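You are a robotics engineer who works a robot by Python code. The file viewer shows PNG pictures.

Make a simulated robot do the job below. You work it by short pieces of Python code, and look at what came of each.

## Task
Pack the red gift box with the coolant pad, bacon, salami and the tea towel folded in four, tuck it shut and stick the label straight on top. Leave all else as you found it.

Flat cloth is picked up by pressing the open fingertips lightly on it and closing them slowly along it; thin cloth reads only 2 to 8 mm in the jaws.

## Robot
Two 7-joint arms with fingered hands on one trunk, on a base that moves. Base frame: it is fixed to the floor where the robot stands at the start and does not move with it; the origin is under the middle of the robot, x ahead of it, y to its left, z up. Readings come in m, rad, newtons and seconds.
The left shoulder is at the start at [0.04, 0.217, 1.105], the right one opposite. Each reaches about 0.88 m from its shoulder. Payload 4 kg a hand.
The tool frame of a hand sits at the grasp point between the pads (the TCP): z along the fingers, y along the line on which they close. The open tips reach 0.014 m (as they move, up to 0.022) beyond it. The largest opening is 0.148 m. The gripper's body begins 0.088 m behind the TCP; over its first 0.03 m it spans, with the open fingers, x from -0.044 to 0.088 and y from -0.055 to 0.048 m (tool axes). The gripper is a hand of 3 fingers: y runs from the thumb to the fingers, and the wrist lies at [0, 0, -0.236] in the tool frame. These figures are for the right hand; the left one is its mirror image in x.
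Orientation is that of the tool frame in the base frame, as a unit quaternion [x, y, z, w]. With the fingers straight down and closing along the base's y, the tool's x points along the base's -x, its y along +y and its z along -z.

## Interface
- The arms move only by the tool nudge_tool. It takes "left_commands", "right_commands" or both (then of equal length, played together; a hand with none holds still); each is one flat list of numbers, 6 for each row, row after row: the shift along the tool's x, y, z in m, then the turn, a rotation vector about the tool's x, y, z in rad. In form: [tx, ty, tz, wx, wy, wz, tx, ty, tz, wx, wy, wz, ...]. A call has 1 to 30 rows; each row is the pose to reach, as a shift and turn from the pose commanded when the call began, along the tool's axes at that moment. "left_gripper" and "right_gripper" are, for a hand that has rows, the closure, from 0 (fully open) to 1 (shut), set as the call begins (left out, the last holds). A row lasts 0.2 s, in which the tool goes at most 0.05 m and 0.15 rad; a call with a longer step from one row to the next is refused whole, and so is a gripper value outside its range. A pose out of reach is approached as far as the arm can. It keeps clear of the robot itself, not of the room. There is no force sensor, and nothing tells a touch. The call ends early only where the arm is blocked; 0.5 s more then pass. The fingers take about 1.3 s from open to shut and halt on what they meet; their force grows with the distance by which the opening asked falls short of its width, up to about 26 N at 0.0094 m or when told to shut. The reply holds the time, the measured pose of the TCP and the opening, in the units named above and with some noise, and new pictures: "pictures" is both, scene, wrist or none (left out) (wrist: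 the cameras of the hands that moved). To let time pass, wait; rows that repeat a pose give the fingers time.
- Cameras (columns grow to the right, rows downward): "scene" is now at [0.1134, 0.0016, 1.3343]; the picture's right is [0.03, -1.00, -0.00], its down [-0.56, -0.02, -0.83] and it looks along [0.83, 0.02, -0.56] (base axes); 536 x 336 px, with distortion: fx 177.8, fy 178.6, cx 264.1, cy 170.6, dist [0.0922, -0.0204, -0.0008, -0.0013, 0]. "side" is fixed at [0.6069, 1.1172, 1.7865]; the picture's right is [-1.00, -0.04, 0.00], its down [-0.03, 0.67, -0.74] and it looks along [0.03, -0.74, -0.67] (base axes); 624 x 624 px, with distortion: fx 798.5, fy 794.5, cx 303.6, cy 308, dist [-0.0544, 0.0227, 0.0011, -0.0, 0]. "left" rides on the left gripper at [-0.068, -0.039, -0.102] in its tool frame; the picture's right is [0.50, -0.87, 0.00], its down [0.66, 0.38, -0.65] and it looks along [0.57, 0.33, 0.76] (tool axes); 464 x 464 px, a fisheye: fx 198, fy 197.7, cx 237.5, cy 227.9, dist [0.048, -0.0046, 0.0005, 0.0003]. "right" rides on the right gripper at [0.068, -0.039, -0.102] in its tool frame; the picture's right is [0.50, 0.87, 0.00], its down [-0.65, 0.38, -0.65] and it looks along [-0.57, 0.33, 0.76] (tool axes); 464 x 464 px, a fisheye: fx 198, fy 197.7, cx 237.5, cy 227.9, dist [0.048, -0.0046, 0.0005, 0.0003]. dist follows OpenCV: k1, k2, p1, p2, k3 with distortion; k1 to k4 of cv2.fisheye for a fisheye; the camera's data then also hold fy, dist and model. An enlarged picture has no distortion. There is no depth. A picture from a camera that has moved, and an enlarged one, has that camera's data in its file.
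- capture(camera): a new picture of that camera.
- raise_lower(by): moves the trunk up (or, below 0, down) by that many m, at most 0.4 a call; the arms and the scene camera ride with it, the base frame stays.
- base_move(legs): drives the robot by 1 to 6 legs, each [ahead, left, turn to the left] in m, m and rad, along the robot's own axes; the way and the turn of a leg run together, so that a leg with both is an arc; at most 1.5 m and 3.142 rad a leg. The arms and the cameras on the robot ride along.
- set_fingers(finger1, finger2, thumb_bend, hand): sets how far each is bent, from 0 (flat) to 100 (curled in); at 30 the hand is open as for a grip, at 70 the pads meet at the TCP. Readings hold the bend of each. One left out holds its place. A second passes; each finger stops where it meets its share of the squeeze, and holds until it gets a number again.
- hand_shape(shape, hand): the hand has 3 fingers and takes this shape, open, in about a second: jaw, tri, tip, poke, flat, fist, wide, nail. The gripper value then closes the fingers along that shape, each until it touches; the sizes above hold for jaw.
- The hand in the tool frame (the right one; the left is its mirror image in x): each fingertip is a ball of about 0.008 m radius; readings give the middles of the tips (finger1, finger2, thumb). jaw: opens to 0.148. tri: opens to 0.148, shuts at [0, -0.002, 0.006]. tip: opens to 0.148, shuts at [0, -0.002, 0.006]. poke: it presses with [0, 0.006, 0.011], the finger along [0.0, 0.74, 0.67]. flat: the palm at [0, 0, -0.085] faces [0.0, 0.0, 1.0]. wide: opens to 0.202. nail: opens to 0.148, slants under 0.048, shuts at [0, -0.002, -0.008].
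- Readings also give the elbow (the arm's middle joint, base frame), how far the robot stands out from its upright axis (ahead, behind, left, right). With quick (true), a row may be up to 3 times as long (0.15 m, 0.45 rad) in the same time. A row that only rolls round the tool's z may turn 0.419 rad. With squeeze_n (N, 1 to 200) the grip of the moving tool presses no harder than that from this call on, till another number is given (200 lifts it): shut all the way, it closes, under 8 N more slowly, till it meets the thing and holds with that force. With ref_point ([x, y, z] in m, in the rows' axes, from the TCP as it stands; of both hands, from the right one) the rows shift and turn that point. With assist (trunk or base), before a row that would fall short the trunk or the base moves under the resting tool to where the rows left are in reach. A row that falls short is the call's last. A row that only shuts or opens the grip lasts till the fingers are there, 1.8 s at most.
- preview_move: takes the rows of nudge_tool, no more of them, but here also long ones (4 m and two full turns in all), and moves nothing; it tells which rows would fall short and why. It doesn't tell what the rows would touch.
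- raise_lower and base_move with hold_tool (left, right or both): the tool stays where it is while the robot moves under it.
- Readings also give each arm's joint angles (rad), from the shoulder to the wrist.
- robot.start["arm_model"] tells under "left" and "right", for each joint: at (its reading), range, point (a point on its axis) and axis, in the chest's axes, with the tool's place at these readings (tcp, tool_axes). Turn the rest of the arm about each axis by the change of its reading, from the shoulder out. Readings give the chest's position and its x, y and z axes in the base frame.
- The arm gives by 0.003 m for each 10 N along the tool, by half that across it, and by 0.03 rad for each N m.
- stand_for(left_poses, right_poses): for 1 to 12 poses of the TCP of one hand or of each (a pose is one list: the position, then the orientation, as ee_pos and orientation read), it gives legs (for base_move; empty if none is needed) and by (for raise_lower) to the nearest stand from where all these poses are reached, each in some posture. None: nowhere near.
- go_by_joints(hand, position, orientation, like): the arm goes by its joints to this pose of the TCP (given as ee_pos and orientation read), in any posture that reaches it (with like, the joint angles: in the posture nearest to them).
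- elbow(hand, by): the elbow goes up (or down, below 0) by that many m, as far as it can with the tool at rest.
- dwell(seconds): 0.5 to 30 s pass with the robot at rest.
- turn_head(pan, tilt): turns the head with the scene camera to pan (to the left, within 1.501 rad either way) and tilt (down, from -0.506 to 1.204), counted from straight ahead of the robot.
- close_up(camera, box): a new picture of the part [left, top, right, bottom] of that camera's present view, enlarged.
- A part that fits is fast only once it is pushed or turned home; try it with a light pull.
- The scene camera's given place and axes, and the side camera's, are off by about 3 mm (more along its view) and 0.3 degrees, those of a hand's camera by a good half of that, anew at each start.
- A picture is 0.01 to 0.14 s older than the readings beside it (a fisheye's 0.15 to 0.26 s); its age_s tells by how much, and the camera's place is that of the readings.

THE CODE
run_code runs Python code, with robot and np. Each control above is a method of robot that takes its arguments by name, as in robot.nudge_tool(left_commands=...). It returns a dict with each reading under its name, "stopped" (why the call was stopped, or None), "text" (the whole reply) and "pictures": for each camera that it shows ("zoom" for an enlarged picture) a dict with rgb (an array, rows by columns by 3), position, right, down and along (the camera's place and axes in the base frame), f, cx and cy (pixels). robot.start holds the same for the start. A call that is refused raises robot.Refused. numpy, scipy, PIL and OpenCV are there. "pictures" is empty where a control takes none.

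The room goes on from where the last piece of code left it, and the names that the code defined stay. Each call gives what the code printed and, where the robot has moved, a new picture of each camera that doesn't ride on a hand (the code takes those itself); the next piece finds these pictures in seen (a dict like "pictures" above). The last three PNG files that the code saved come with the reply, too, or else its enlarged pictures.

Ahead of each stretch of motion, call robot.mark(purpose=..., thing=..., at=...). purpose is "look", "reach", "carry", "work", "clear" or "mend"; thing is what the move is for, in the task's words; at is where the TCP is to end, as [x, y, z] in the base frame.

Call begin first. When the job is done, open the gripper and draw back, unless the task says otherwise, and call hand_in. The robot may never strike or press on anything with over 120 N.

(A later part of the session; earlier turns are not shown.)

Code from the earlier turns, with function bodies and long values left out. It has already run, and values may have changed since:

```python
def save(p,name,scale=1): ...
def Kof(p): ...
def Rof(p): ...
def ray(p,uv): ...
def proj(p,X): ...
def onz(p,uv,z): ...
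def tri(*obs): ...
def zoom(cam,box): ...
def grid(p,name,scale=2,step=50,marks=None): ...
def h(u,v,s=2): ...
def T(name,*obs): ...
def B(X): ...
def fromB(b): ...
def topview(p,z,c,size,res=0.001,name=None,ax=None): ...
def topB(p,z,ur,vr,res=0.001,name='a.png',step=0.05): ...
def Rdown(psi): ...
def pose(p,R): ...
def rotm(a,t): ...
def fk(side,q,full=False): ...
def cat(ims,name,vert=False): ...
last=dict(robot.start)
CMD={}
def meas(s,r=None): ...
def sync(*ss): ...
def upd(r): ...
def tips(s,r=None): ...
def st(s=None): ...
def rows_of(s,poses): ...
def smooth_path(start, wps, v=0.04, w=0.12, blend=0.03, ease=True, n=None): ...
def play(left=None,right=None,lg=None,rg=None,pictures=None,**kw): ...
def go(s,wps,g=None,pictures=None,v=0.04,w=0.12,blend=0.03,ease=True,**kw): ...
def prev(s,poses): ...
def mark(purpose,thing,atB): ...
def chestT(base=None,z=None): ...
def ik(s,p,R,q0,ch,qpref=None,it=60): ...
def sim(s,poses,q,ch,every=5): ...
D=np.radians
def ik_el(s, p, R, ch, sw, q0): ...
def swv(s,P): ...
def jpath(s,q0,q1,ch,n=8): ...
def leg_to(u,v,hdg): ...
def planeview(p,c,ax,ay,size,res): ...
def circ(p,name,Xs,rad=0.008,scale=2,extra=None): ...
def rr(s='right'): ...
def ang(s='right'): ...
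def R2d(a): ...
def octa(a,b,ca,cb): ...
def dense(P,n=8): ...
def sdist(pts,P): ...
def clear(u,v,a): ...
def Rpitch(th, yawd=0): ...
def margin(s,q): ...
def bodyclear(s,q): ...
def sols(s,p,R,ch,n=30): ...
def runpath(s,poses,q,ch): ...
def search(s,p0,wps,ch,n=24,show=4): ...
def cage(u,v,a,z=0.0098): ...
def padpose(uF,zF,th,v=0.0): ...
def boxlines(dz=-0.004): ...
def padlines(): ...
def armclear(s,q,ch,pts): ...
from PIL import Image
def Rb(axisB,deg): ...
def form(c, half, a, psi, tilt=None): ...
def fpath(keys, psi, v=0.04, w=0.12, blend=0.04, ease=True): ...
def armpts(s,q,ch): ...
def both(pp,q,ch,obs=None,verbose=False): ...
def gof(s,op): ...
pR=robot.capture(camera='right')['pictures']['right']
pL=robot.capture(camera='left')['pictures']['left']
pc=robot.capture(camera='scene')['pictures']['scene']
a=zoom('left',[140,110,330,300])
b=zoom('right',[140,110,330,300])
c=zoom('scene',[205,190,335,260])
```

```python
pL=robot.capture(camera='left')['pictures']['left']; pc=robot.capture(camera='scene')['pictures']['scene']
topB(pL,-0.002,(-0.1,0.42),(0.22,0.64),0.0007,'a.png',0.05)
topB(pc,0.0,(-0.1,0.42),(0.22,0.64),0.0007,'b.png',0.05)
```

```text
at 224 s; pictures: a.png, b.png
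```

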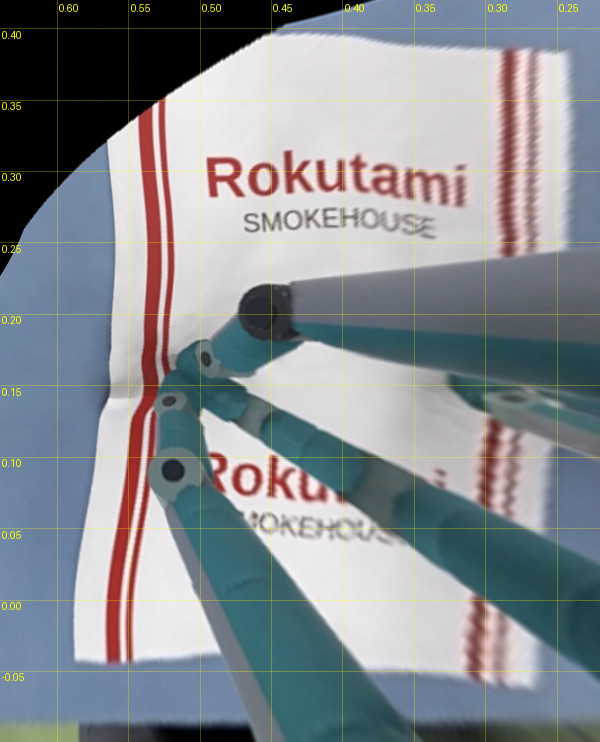

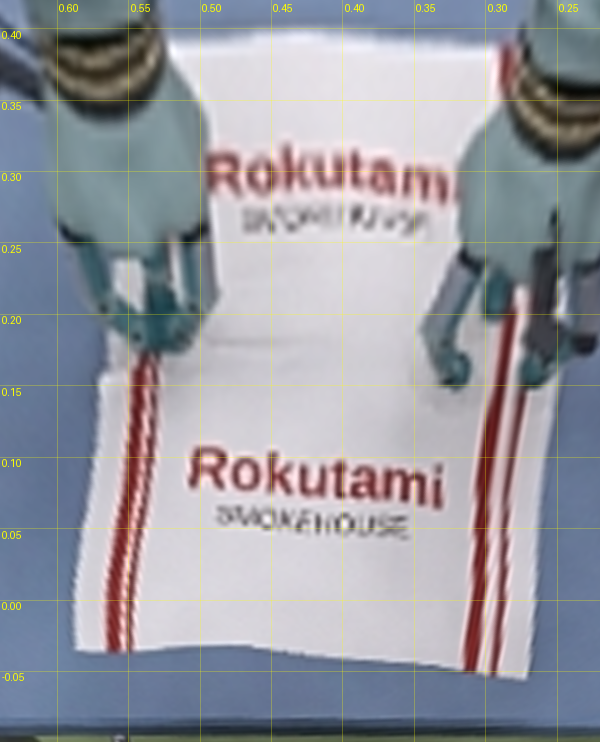

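```python
def gr(s,r): return gof(s,2*r-0.0165)
mark('mend','tea towel',(0.174,0.537,0.012))
r0=0.066; vl=0.533; u0=0.174; RL=Rdown(D(150))
r=go('left',[((u0,vl+r0/2-0.008,0.036),Rdown(D(156))),((u0,vl+r0/2,0.026),RL),((u0,vl+r0/2,0.0102),RL)],g=gr('left',r0),v=0.012,w=0.08,blend=0.01)
st('left')
ims=[]
for rr_ in (0.054,0.042,0.030):
    r=play(left=smooth_path(CMD['left'],[((u0,vl+rr_/2,0.0102),RL)],n=2),lg=gr('left',rr_))
    print(rr_,last['t'],last['left_width'],B(last['left_ee_pos']).round(4),tips('left').round(4).tolist())
    ims.append(Image.fromarray(zoom('left',[110,80,360,330])['rgb']))
cat(ims,'a.png')
save(zoom('scene',[195,190,335,270]),'b.png',2)
```

```text
left tcpB [0.1747 0.5662 0.0109] err [0.0007 0.0002 0.0007] rot [ 0.0003  0.0045 -0.    ] w 0.1128 jaw [39.0, 39.0, 40.0] q [1.401, 0.424, -1.632, 1.286, 1.965, -1.676, -2.278] elb [-0.0273  0.7573  0.2998]
   tips [[0.1756, 0.6317, 0.0046], [0.1182, 0.5335, 0.0052], [0.2313, 0.5332, 0.0039]]
t 227.2 base [-0.4096  0.4164] 0.1 chest z 1.1622 stopped None
0.054 228.2 0.0507 [0.1753 0.5599 0.0114] [[0.1752, 0.5758, 0.013], [0.1606, 0.5518, 0.0135], [0.2027, 0.5442, 0.0087]]
0.042 230.2 0.0688 [0.1736 0.5544 0.0129] [[0.1737, 0.5963, 0.0063], [0.1328, 0.5321, 0.0084], [0.2098, 0.5335, 0.0066]]
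0.03 232.1 0.0397 [0.1732 0.547  0.0113] [[0.1727, 0.5666, 0.0089], [0.1557, 0.5375, 0.0086], [0.1943, 0.535, 0.0084]]
at 233 s; pictures: scene, side, a.png, b.png
```

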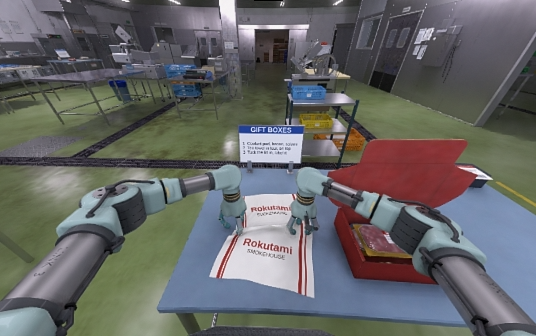

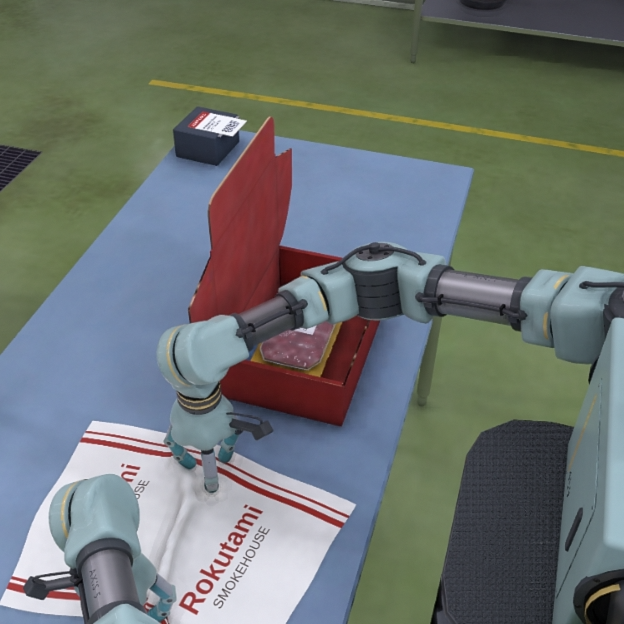

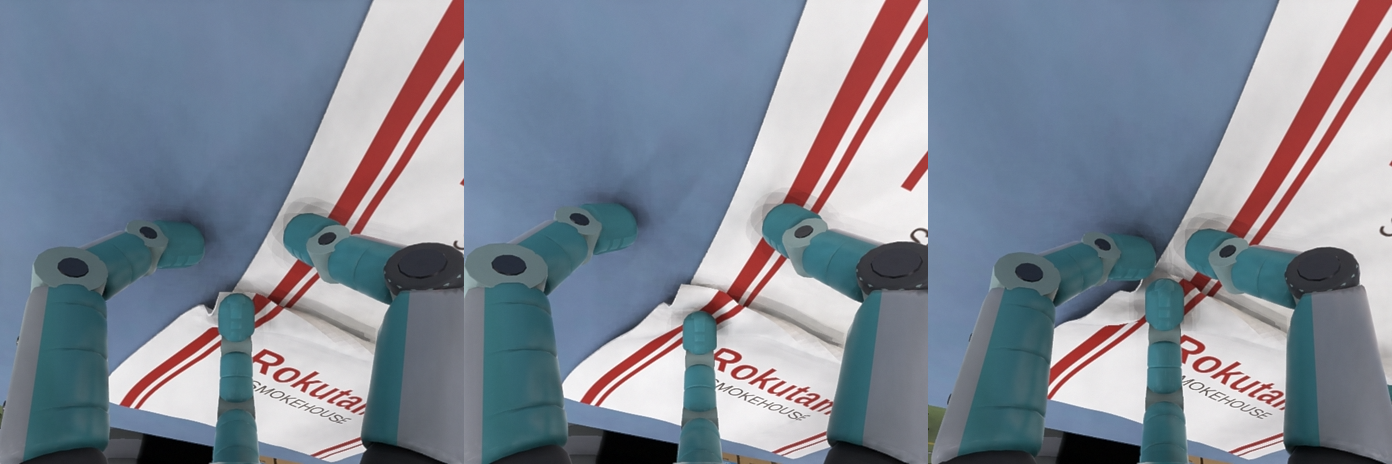

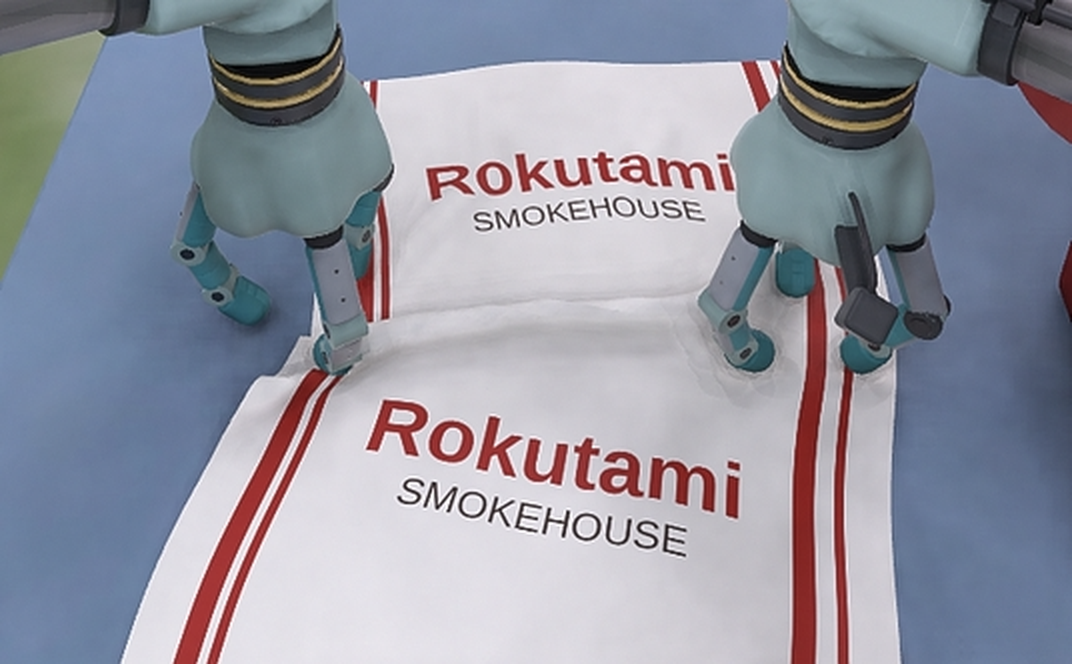

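```python
r=robot.capture(camera='left'); print(r['text']); print([k for k in r.keys()])
upd(r); st()
pL=r['pictures']['left']; print(pL.get('age_s'))
a=zoom('left',[140,110,330,300]); b=zoom('right',[140,110,330,300]); c=zoom('scene',[195,190,335,270])
cat([Image.fromarray(a['rgb']).resize((700,700),Image.LANCZOS),Image.fromarray(b['rgb']).resize((700,700),Image.LANCZOS)],'a.png')
save(c,'b.png',2)
save(zoom('side',[40,400,380,624]),'c.png',1.6)
```

```text
taken
['stopped', 'text', 'taken', 'pictures']
left tcpB [0.1732 0.547  0.0113] err [-0.0008 -0.001   0.0011] rot [ 0.0003  0.0045 -0.0019] w 0.0397 jaw [65.0, 65.0, 59.0] q [1.403, 0.387, -1.635, 1.278, 1.965, -1.679, -2.25] elb [-0.022   0.7436  0.298 ]
   tips [[0.1727, 0.5666, 0.0089], [0.1557, 0.5375, 0.0086], [0.1943, 0.535, 0.0084]]
right tcpB [0.169  0.2932 0.0114] err [-0.      0.0012  0.0024] rot [-0.0008 -0.0018  0.0017] w 0.0405 wide [59.0, 59.0, 59.0] q [1.278, 0.38, -1.398, 1.302, 1.89, -1.883, 0.452] elb [-0.0289  0.0937  0.2622]
   tips [[0.1555, 0.3173, 0.0047], [0.1963, 0.2936, 0.0056], [0.1554, 0.2688, 0.0053]]
t 232.1 base [-0.4095  0.4164] 0.1 chest z 1.1621 stopped None
0.179
at 233 s; pictures: a.png, b.png, c.png
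```

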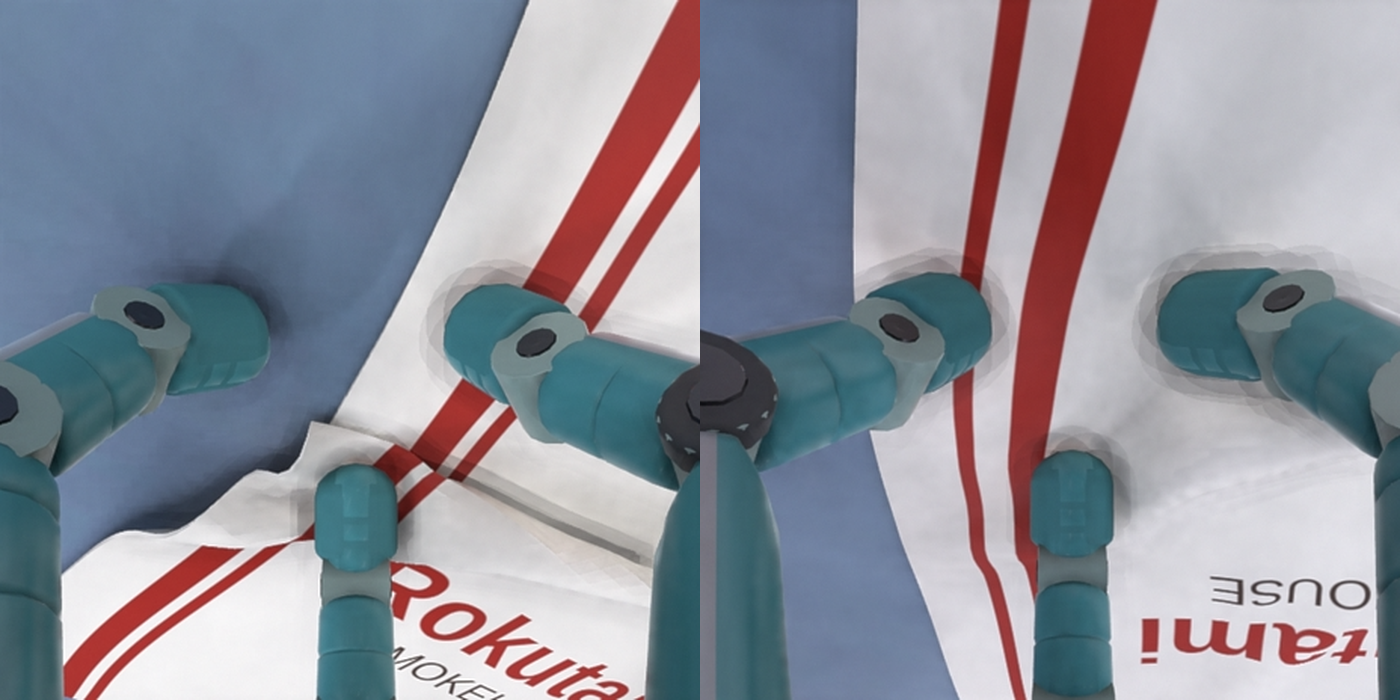

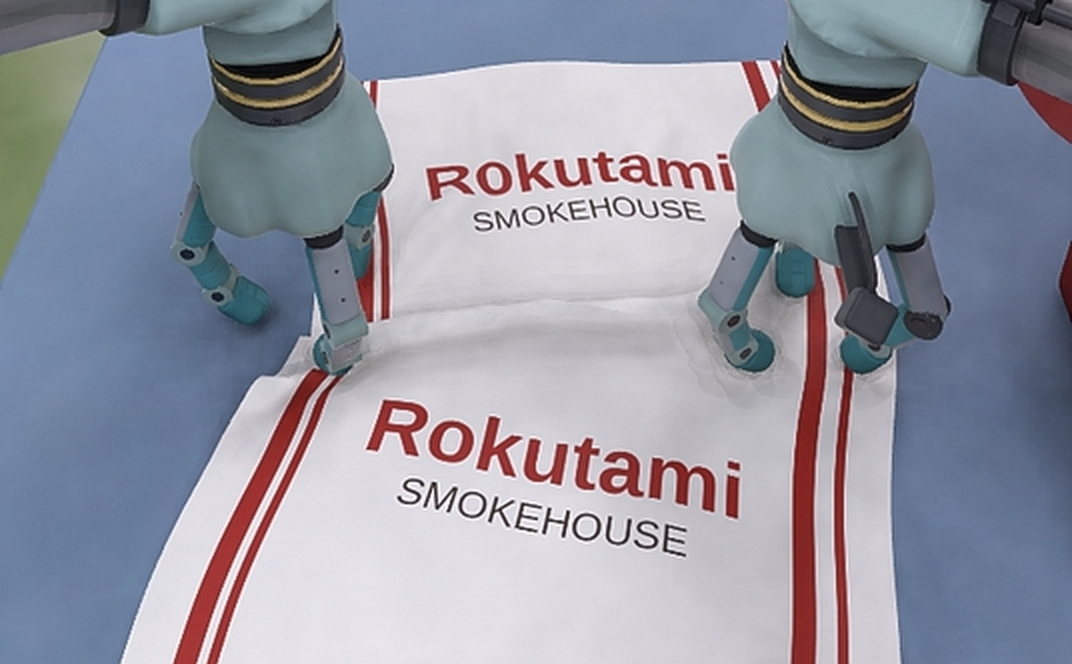

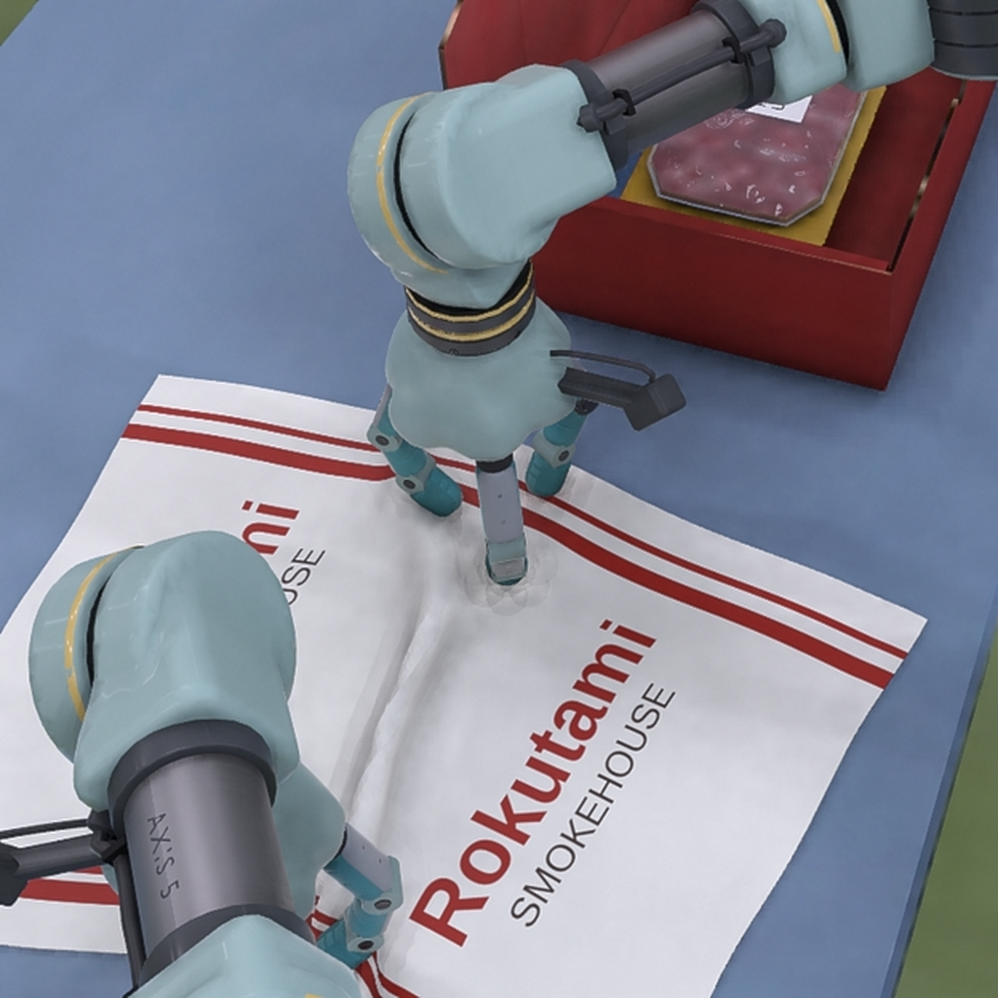

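```python
a=zoom('side',[120,540,220,624]); b=zoom('scene',[205,205,275,250]); c=zoom('left',[190,200,290,290])
save(a,'a.png',1.6); save(b,'b.png',2); save(c,'c.png',2)
```

```text
at 233 s; pictures: a.png, b.png, c.png
```

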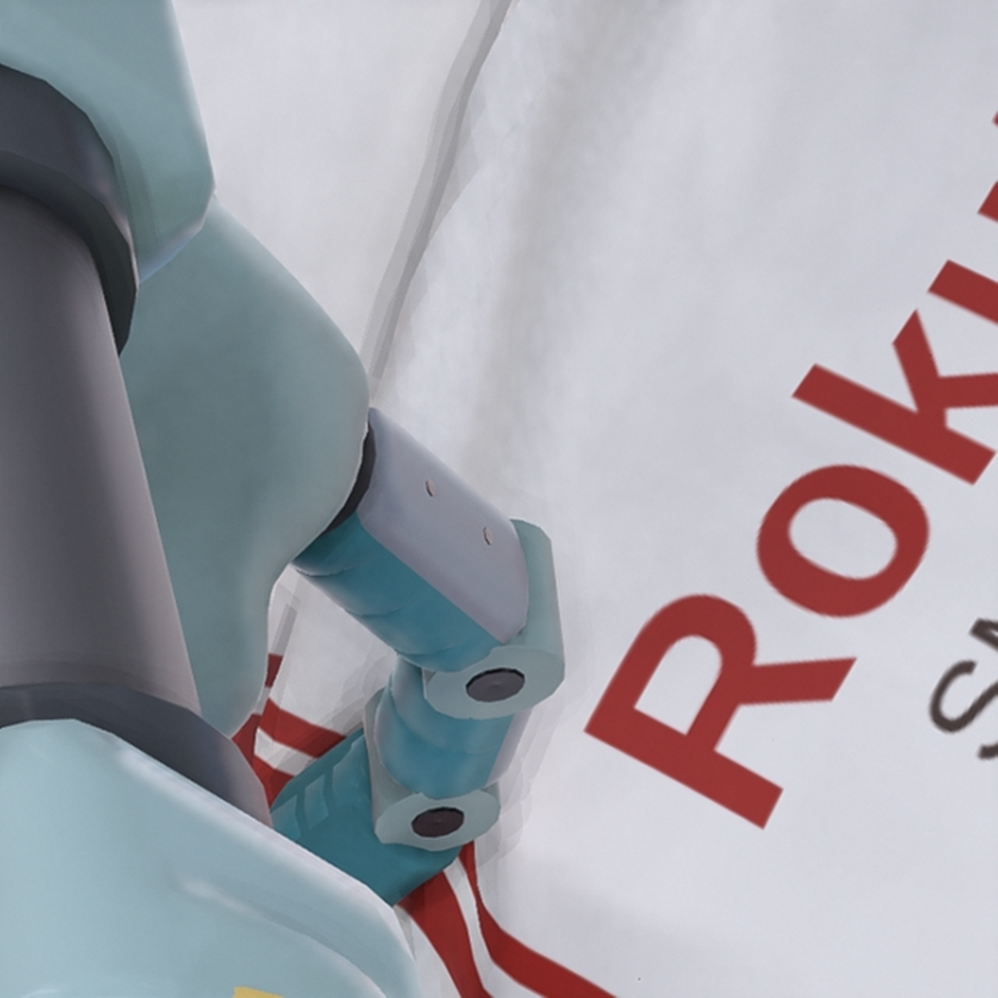

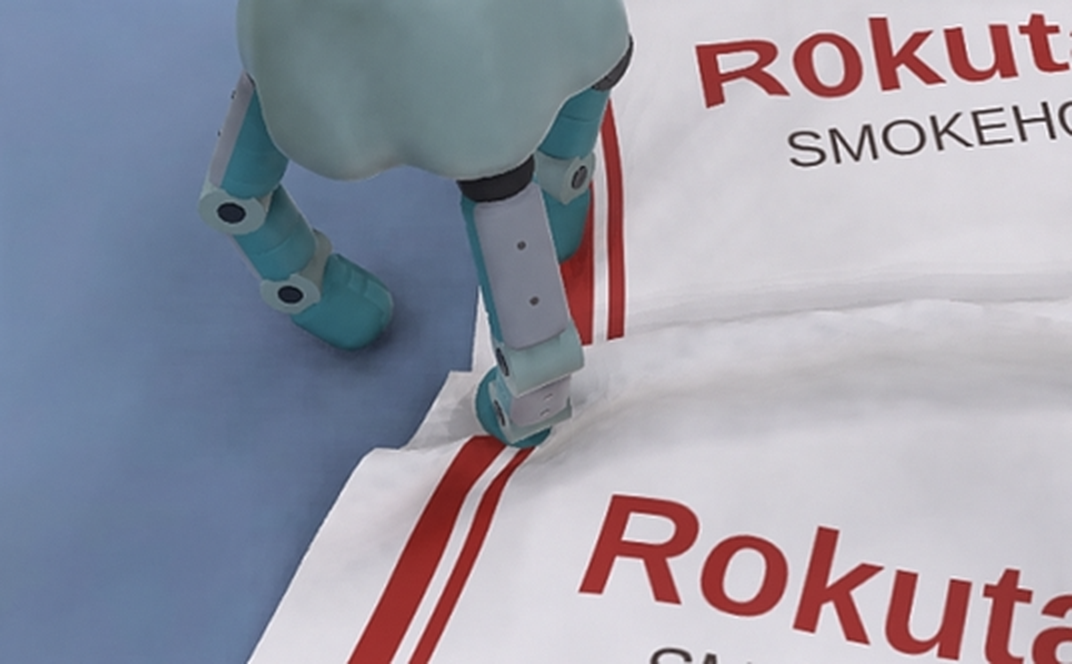

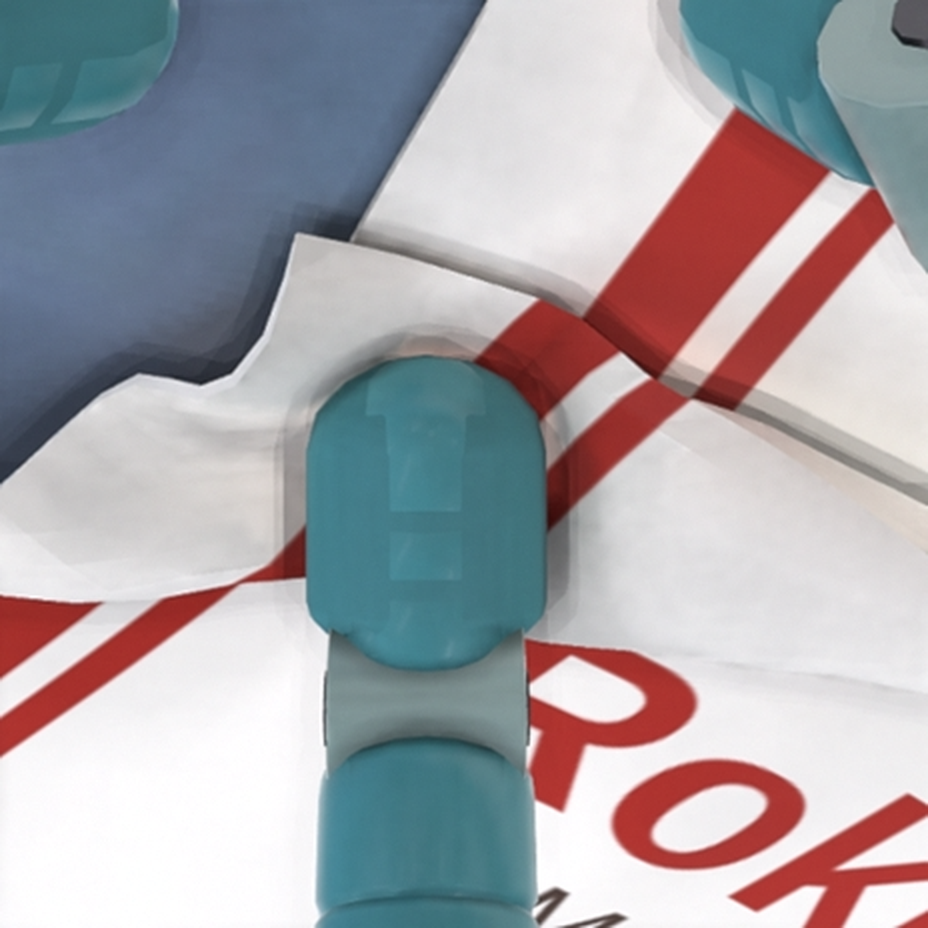

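```python
mark('mend','tea towel',(0.174,0.566,0.011))
pl=smooth_path(CMD['left'],[((u0,0.566,0.0104),RL)],n=5)
pr=smooth_path(CMD['right'],[((0.169,0.297,0.045),Rdown(D(60)))],n=5)
r=play(left=pl,right=pr,lg=gr('left',0.072),rg=gr('right',0.045))
st()
pL=robot.capture(camera='left')['pictures']['left']; pc=robot.capture(camera='scene')['pictures']['scene']
save(zoom('left',[90,60,380,350]),'a.png',2)
save(zoom('scene',[195,190,335,270]),'b.png',2)
topB(pL,-0.002,(-0.1,0.42),(0.22,0.66),0.0007,'c.png',0.05)
```

```text
left tcpB [0.174  0.5668 0.0103] err [ 0.      0.0008 -0.0001] rot [ 0.0003  0.0045 -0.0019] w 0.1288 jaw [34.0, 32.0, 36.0] q [1.398, 0.429, -1.627, 1.295, 1.962, -1.679, -2.274] elb [-0.0272  0.7597  0.3006]
   tips [[0.1747, 0.6421, 0.0043], [0.1049, 0.5268, 0.0068], [0.2369, 0.5306, 0.0044]]
right tcpB [0.1695 0.299  0.0453] err [0.0005 0.002  0.0003] rot [ 0.0018 -0.0008  0.0017] w 0.0735 wide [50.0, 50.0, 50.0] q [1.342, 0.379, -1.412, 1.328, 1.972, -1.937, 0.51] elb [-0.0238  0.0938  0.2836]
   tips [[0.1463, 0.3379, 0.0389], [0.2152, 0.2991, 0.0393], [0.1464, 0.2601, 0.039]]
t 235.4 base [-0.4095  0.4164] 0.1 chest z 1.1621 stopped None
at 235 s; pictures: scene, side, a.png, b.png, c.png
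```

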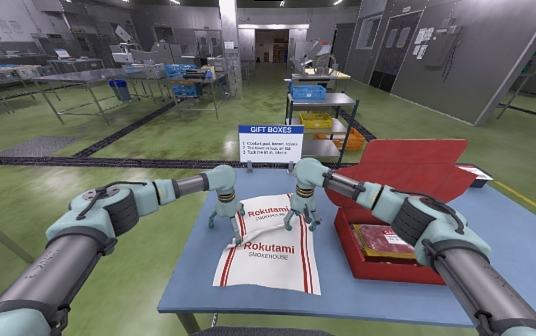

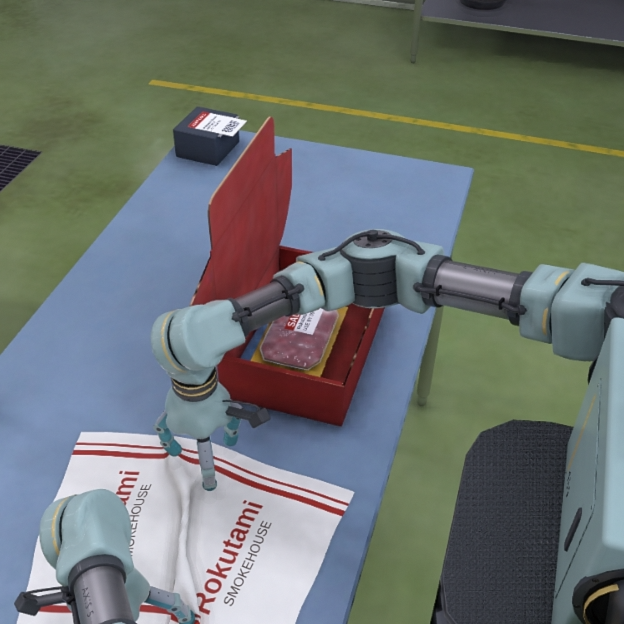

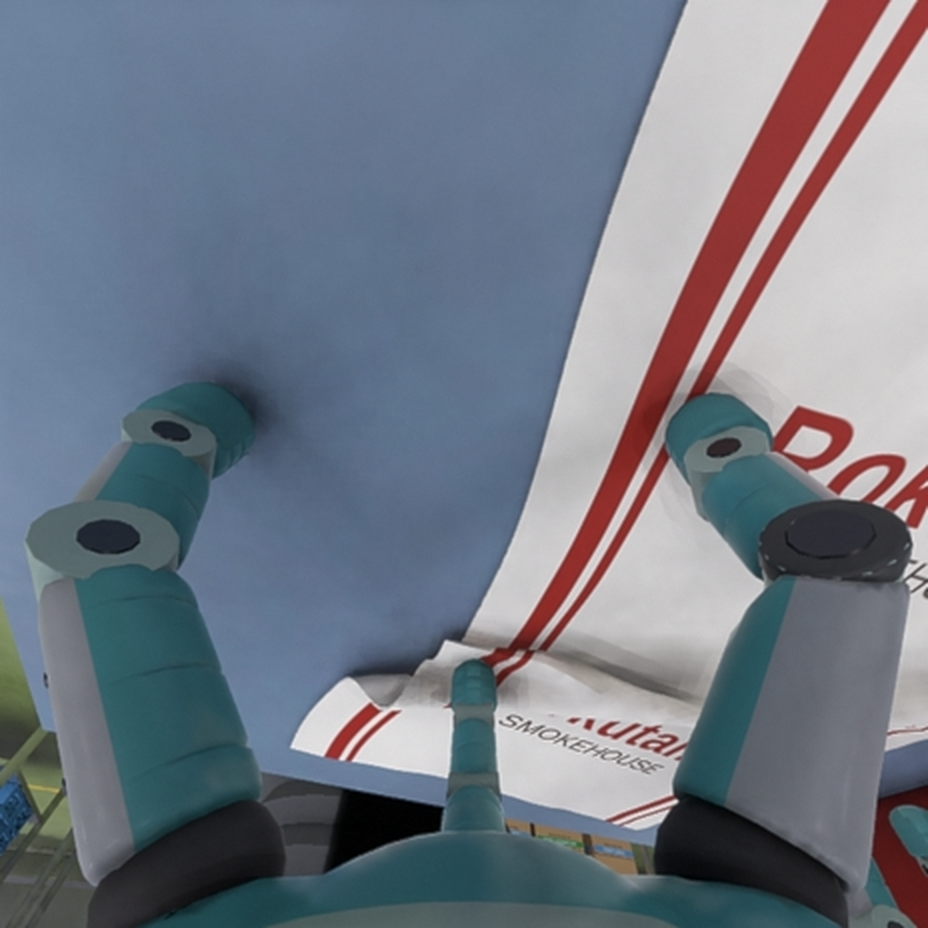

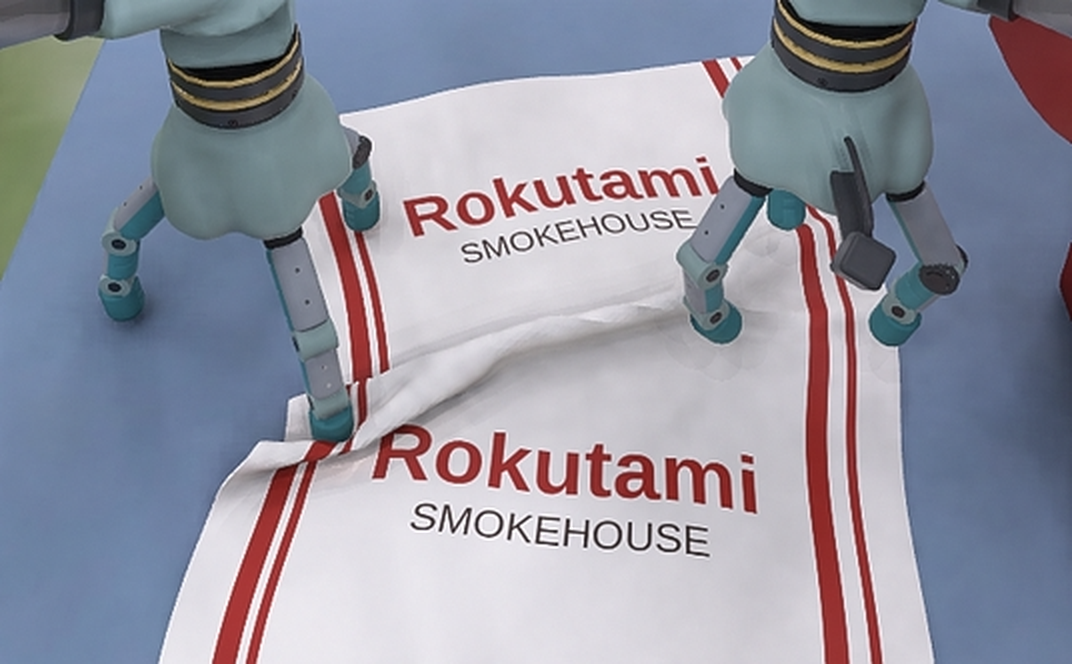

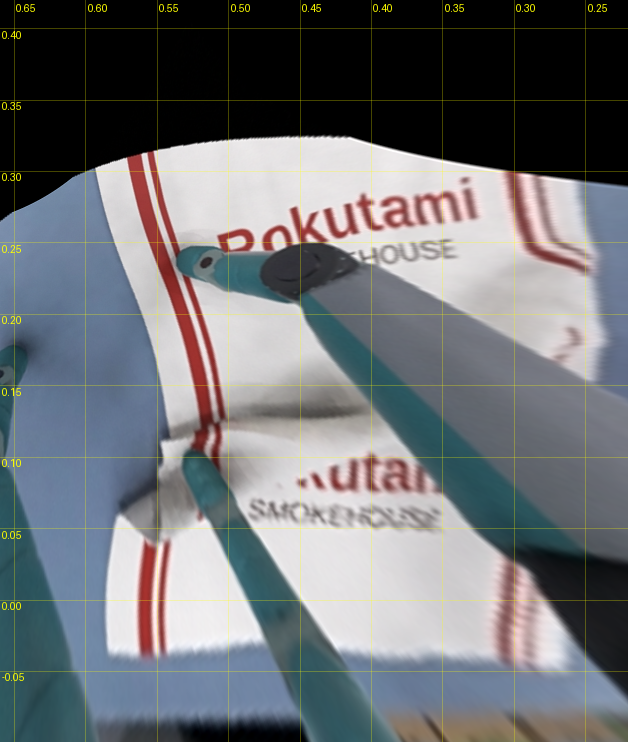

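```python
mark('mend','tea towel',(0.012,0.53,0.0105))
RR=Rdown(D(90))
pl=smooth_path(CMD['left'],[((0.172,0.565,0.05),RL),((0.012,0.53,0.05),RL),((0.012,0.53,0.0105),RL)],v=0.03,blend=0.02)
pr=smooth_path(CMD['right'],[((0.012,0.325,0.045),RR),((0.012,0.325,0.0105),RR)],n=len(pl),blend=0.02)
play(left=pl[:3],right=pr[:3])
r=play(left=pl[3:],right=pr[3:],lg=gr('left',0.033),rg=gr('right',0.033))
st()
pc=robot.capture(camera='scene')['pictures']['scene']
save(zoom('scene',[170,190,360,310]),'b.png',2)
topB(pc,0.0,(-0.12,0.42),(0.22,0.66),0.0007,'c.png',0.05)
```

```text
left tcpB [0.0129 0.5294 0.0115] err [ 0.0009 -0.0006  0.001 ] rot [ 0.0011  0.0026 -0.0019] w 0.0473 jaw [59.0, 58.0, 57.0] q [1.454, 0.543, -1.78, 2.004, 1.848, -1.635, -1.679] elb [-0.046   0.7995  0.3124]
   tips [[0.0128, 0.5583, 0.0064], [-0.0128, 0.515, 0.0062], [0.0413, 0.5136, 0.0056]]
right tcpB [0.0124 0.3267 0.0116] err [0.0004 0.0017 0.0011] rot [ 0.0015 -0.0042  0.0021] w 0.049 wide [57.0, 57.0, 57.0] q [1.244, 0.497, -1.503, 1.977, 1.902, -1.955, 0.534] elb [-0.049   0.0536  0.2464]
   tips [[-0.0156, 0.3422, 0.005], [0.0408, 0.3423, 0.0056], [0.0116, 0.2945, 0.0055]]
t 238.7 base [-0.4095  0.4164] 0.1 chest z 1.1586 stopped None
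at 239 s; pictures: scene, side, b.png, c.png
```

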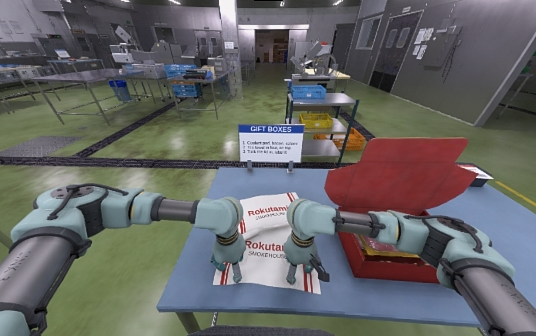

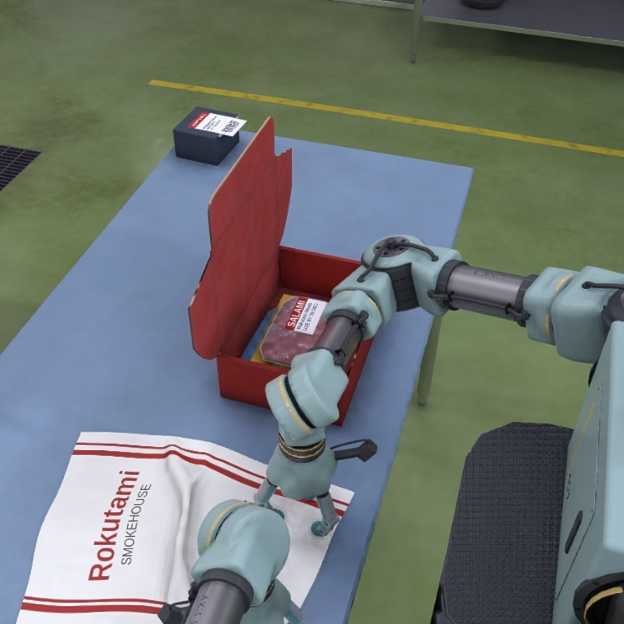

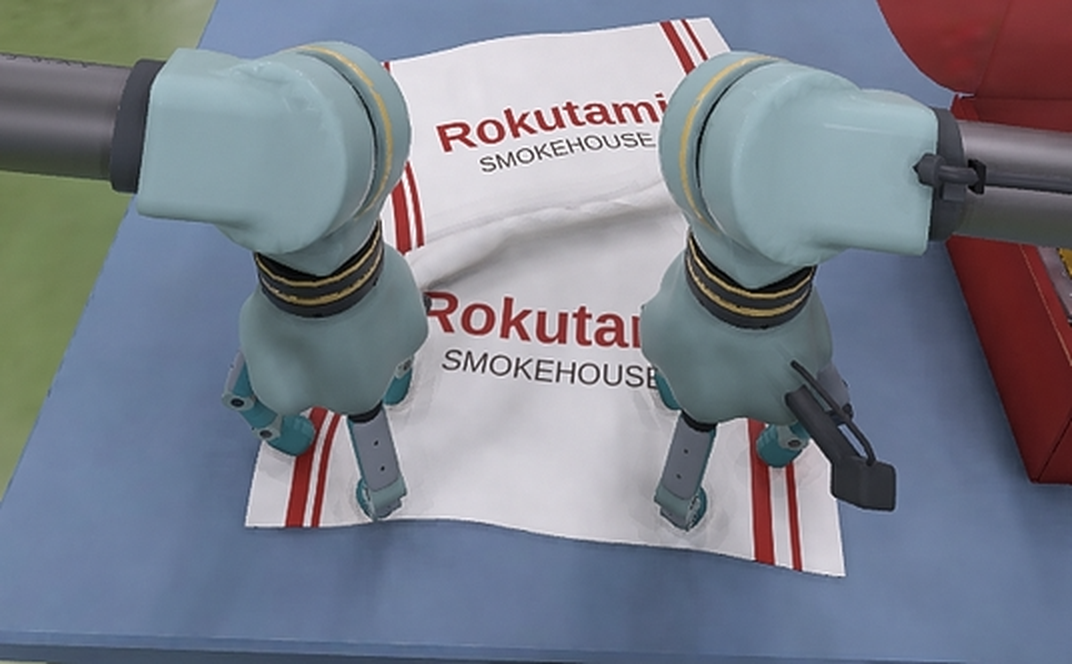

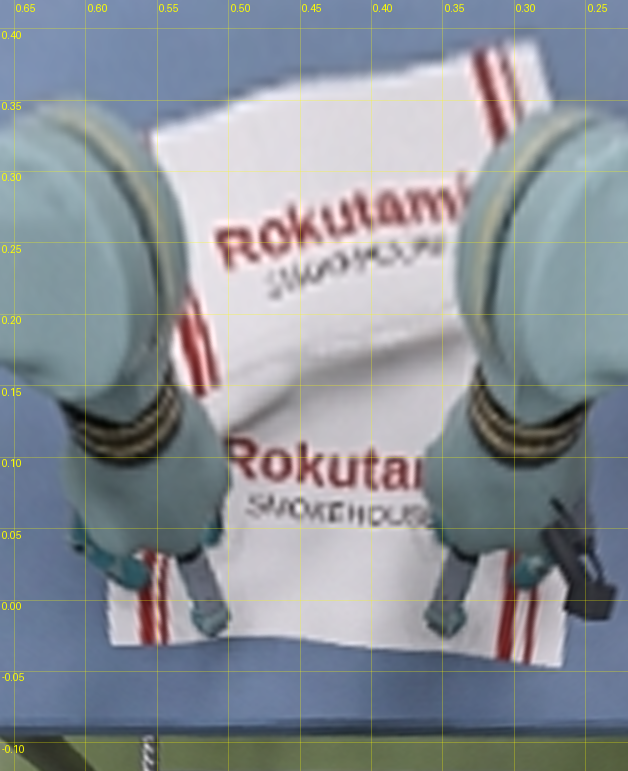

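```python
mark('mend','tea towel',(-0.088,0.53,0.01))
pl=smooth_path(CMD['left'],[((0.008,0.53,0.0098),RL),((-0.088,0.53,0.0098),RL)],v=0.015,blend=0.004)
pr=smooth_path(CMD['right'],[((0.008,0.325,0.0098),RR),((-0.068,0.325,0.0098),RR)],n=len(pl),blend=0.004)
prev('left',pl);prev('right',pr)
r=play(left=pl,right=pr)
st()
pc=robot.capture(camera='scene')['pictures']['scene']; ps=robot.capture(camera='side')['pictures']['side']
pR=robot.capture(camera='right')['pictures']['right']; pL=robot.capture(camera='left')['pictures']['left']
cat([Image.fromarray(pL['rgb']).resize((696,696)),Image.fromarray(pR['rgb']).resize((696,696))],'a.png')
save(zoom('scene',[170,190,360,330]),'b.png',2)
topB(ps,0.0,(-0.15,0.42),(0.2,0.66),0.0007,'c.png',0.05)
```

```text
every row is in reach
left fingertips at the last pose, as now bent (base frame): [[0.601, 0.728, 0.809], [0.562, 0.691, 0.809], [0.616, 0.676, 0.808]]
every row is in reach
right fingertips at the last pose, as now bent (base frame): [[0.536, 0.519, 0.808], [0.591, 0.505, 0.807], [0.551, 0.466, 0.807]]
left tcpB [-0.0874  0.5293  0.0123] err [ 0.0006 -0.0007  0.0025] rot [ 0.  0. -0.] w 0.0506 jaw [56.0, 56.0, 56.0] q [1.454, 0.539, -1.878, 2.347, 1.733, -1.66, -1.306] elb [-0.0454  0.7984  0.31  ]
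   tips [[-0.0878, 0.5625, 0.0058], [-0.1165, 0.5127, 0.0078], [-0.0586, 0.5126, 0.0063]]
right tcpB [-0.0679  0.3277  0.0109] err [0.0001 0.0027 0.0011] rot [-0.001  -0.0079  0.0041] w 0.0506 wide [56.0, 57.0, 56.0] q [1.239, 0.513, -1.597, 2.258, 1.861, -1.967, 0.817] elb [-0.0554  0.0506  0.2513]
   tips [[-0.0973, 0.3435, 0.0052], [-0.0394, 0.3432, 0.005], [-0.0682, 0.2943, 0.0049]]
t 241.1 base [-0.4096  0.4164] 0.1 chest z 1.1614 stopped None
at 241 s; pictures: scene, side, a.png, b.png, c.png
```

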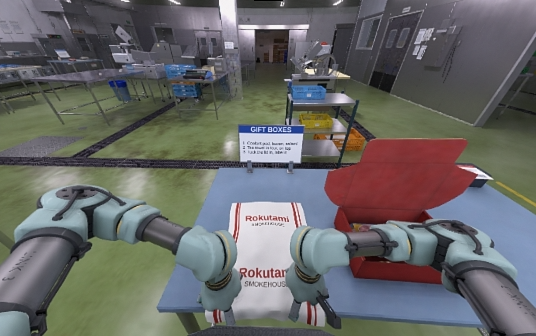

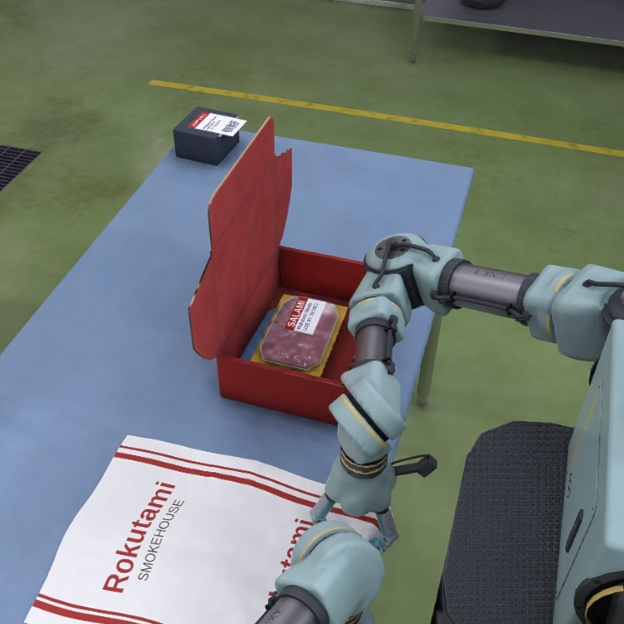

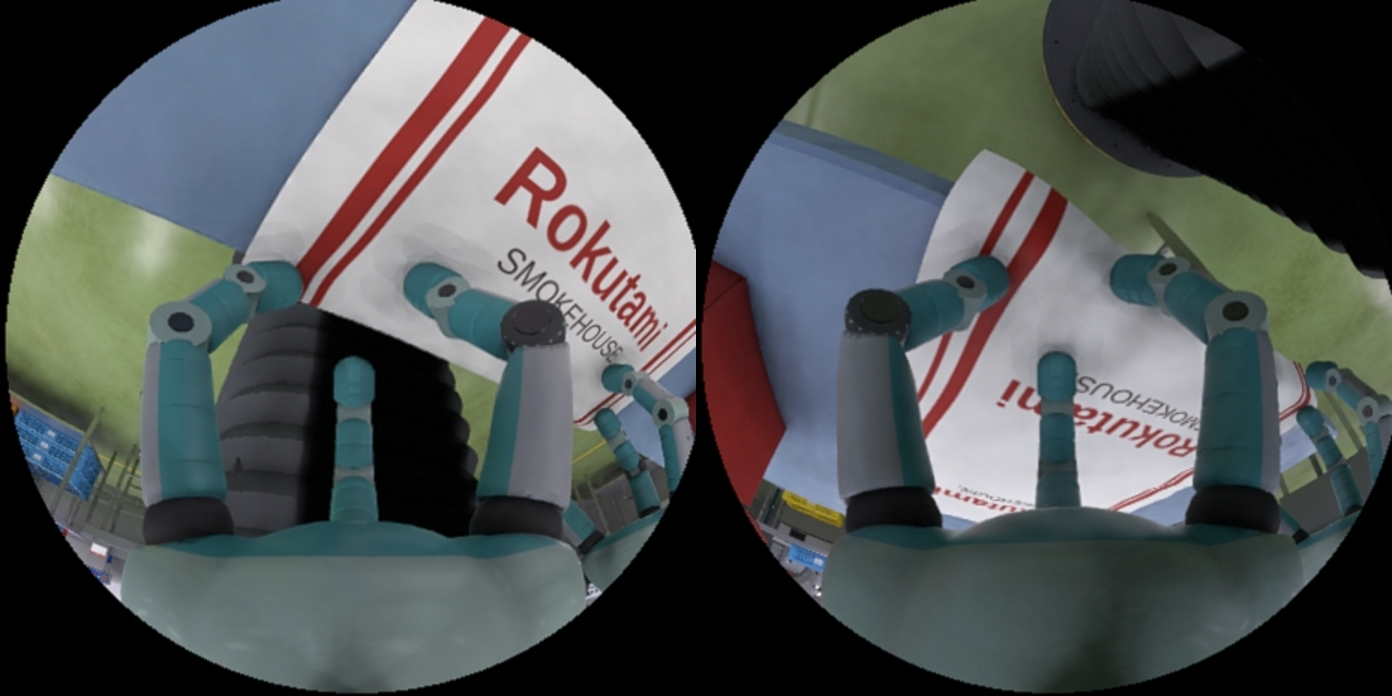

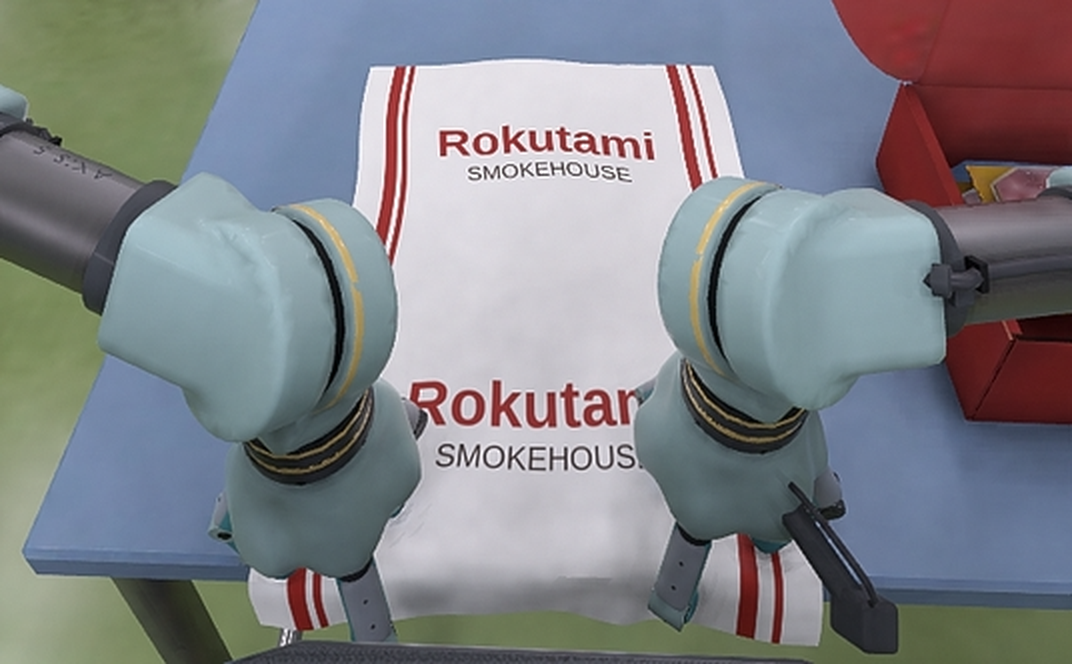

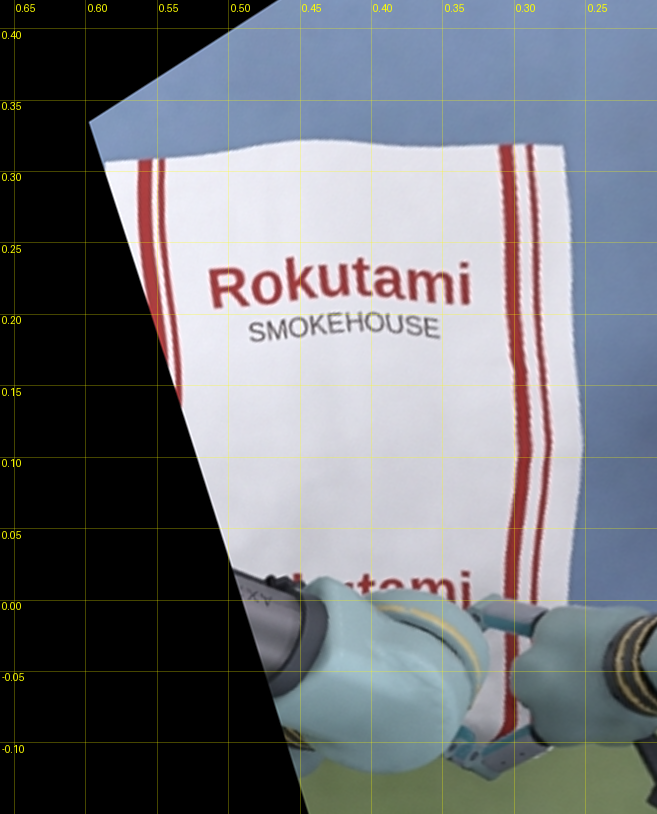

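```python
zs=zoom('scene',[195,300,345,336]); save(zs,'a.png',2)
z0=zoom('scene',[170,190,360,330])
T('near right corner',(z0,h(820,643)),(pR,h(290,150,1.5)))
T('near right stripe',(z0,h(750,638)),(pR,h(362,194,1.5)))
zr=zoom('right',[120,40,330,250]); save(zr,'b.png',2)
```

```text
near right corner [0.5084 0.6501 1.155 ] [0.005, 0.005]
near right stripe [0.485  0.6522 1.2083] [0.0032, 0.0032]
at 241 s; pictures: a.png, b.png
```

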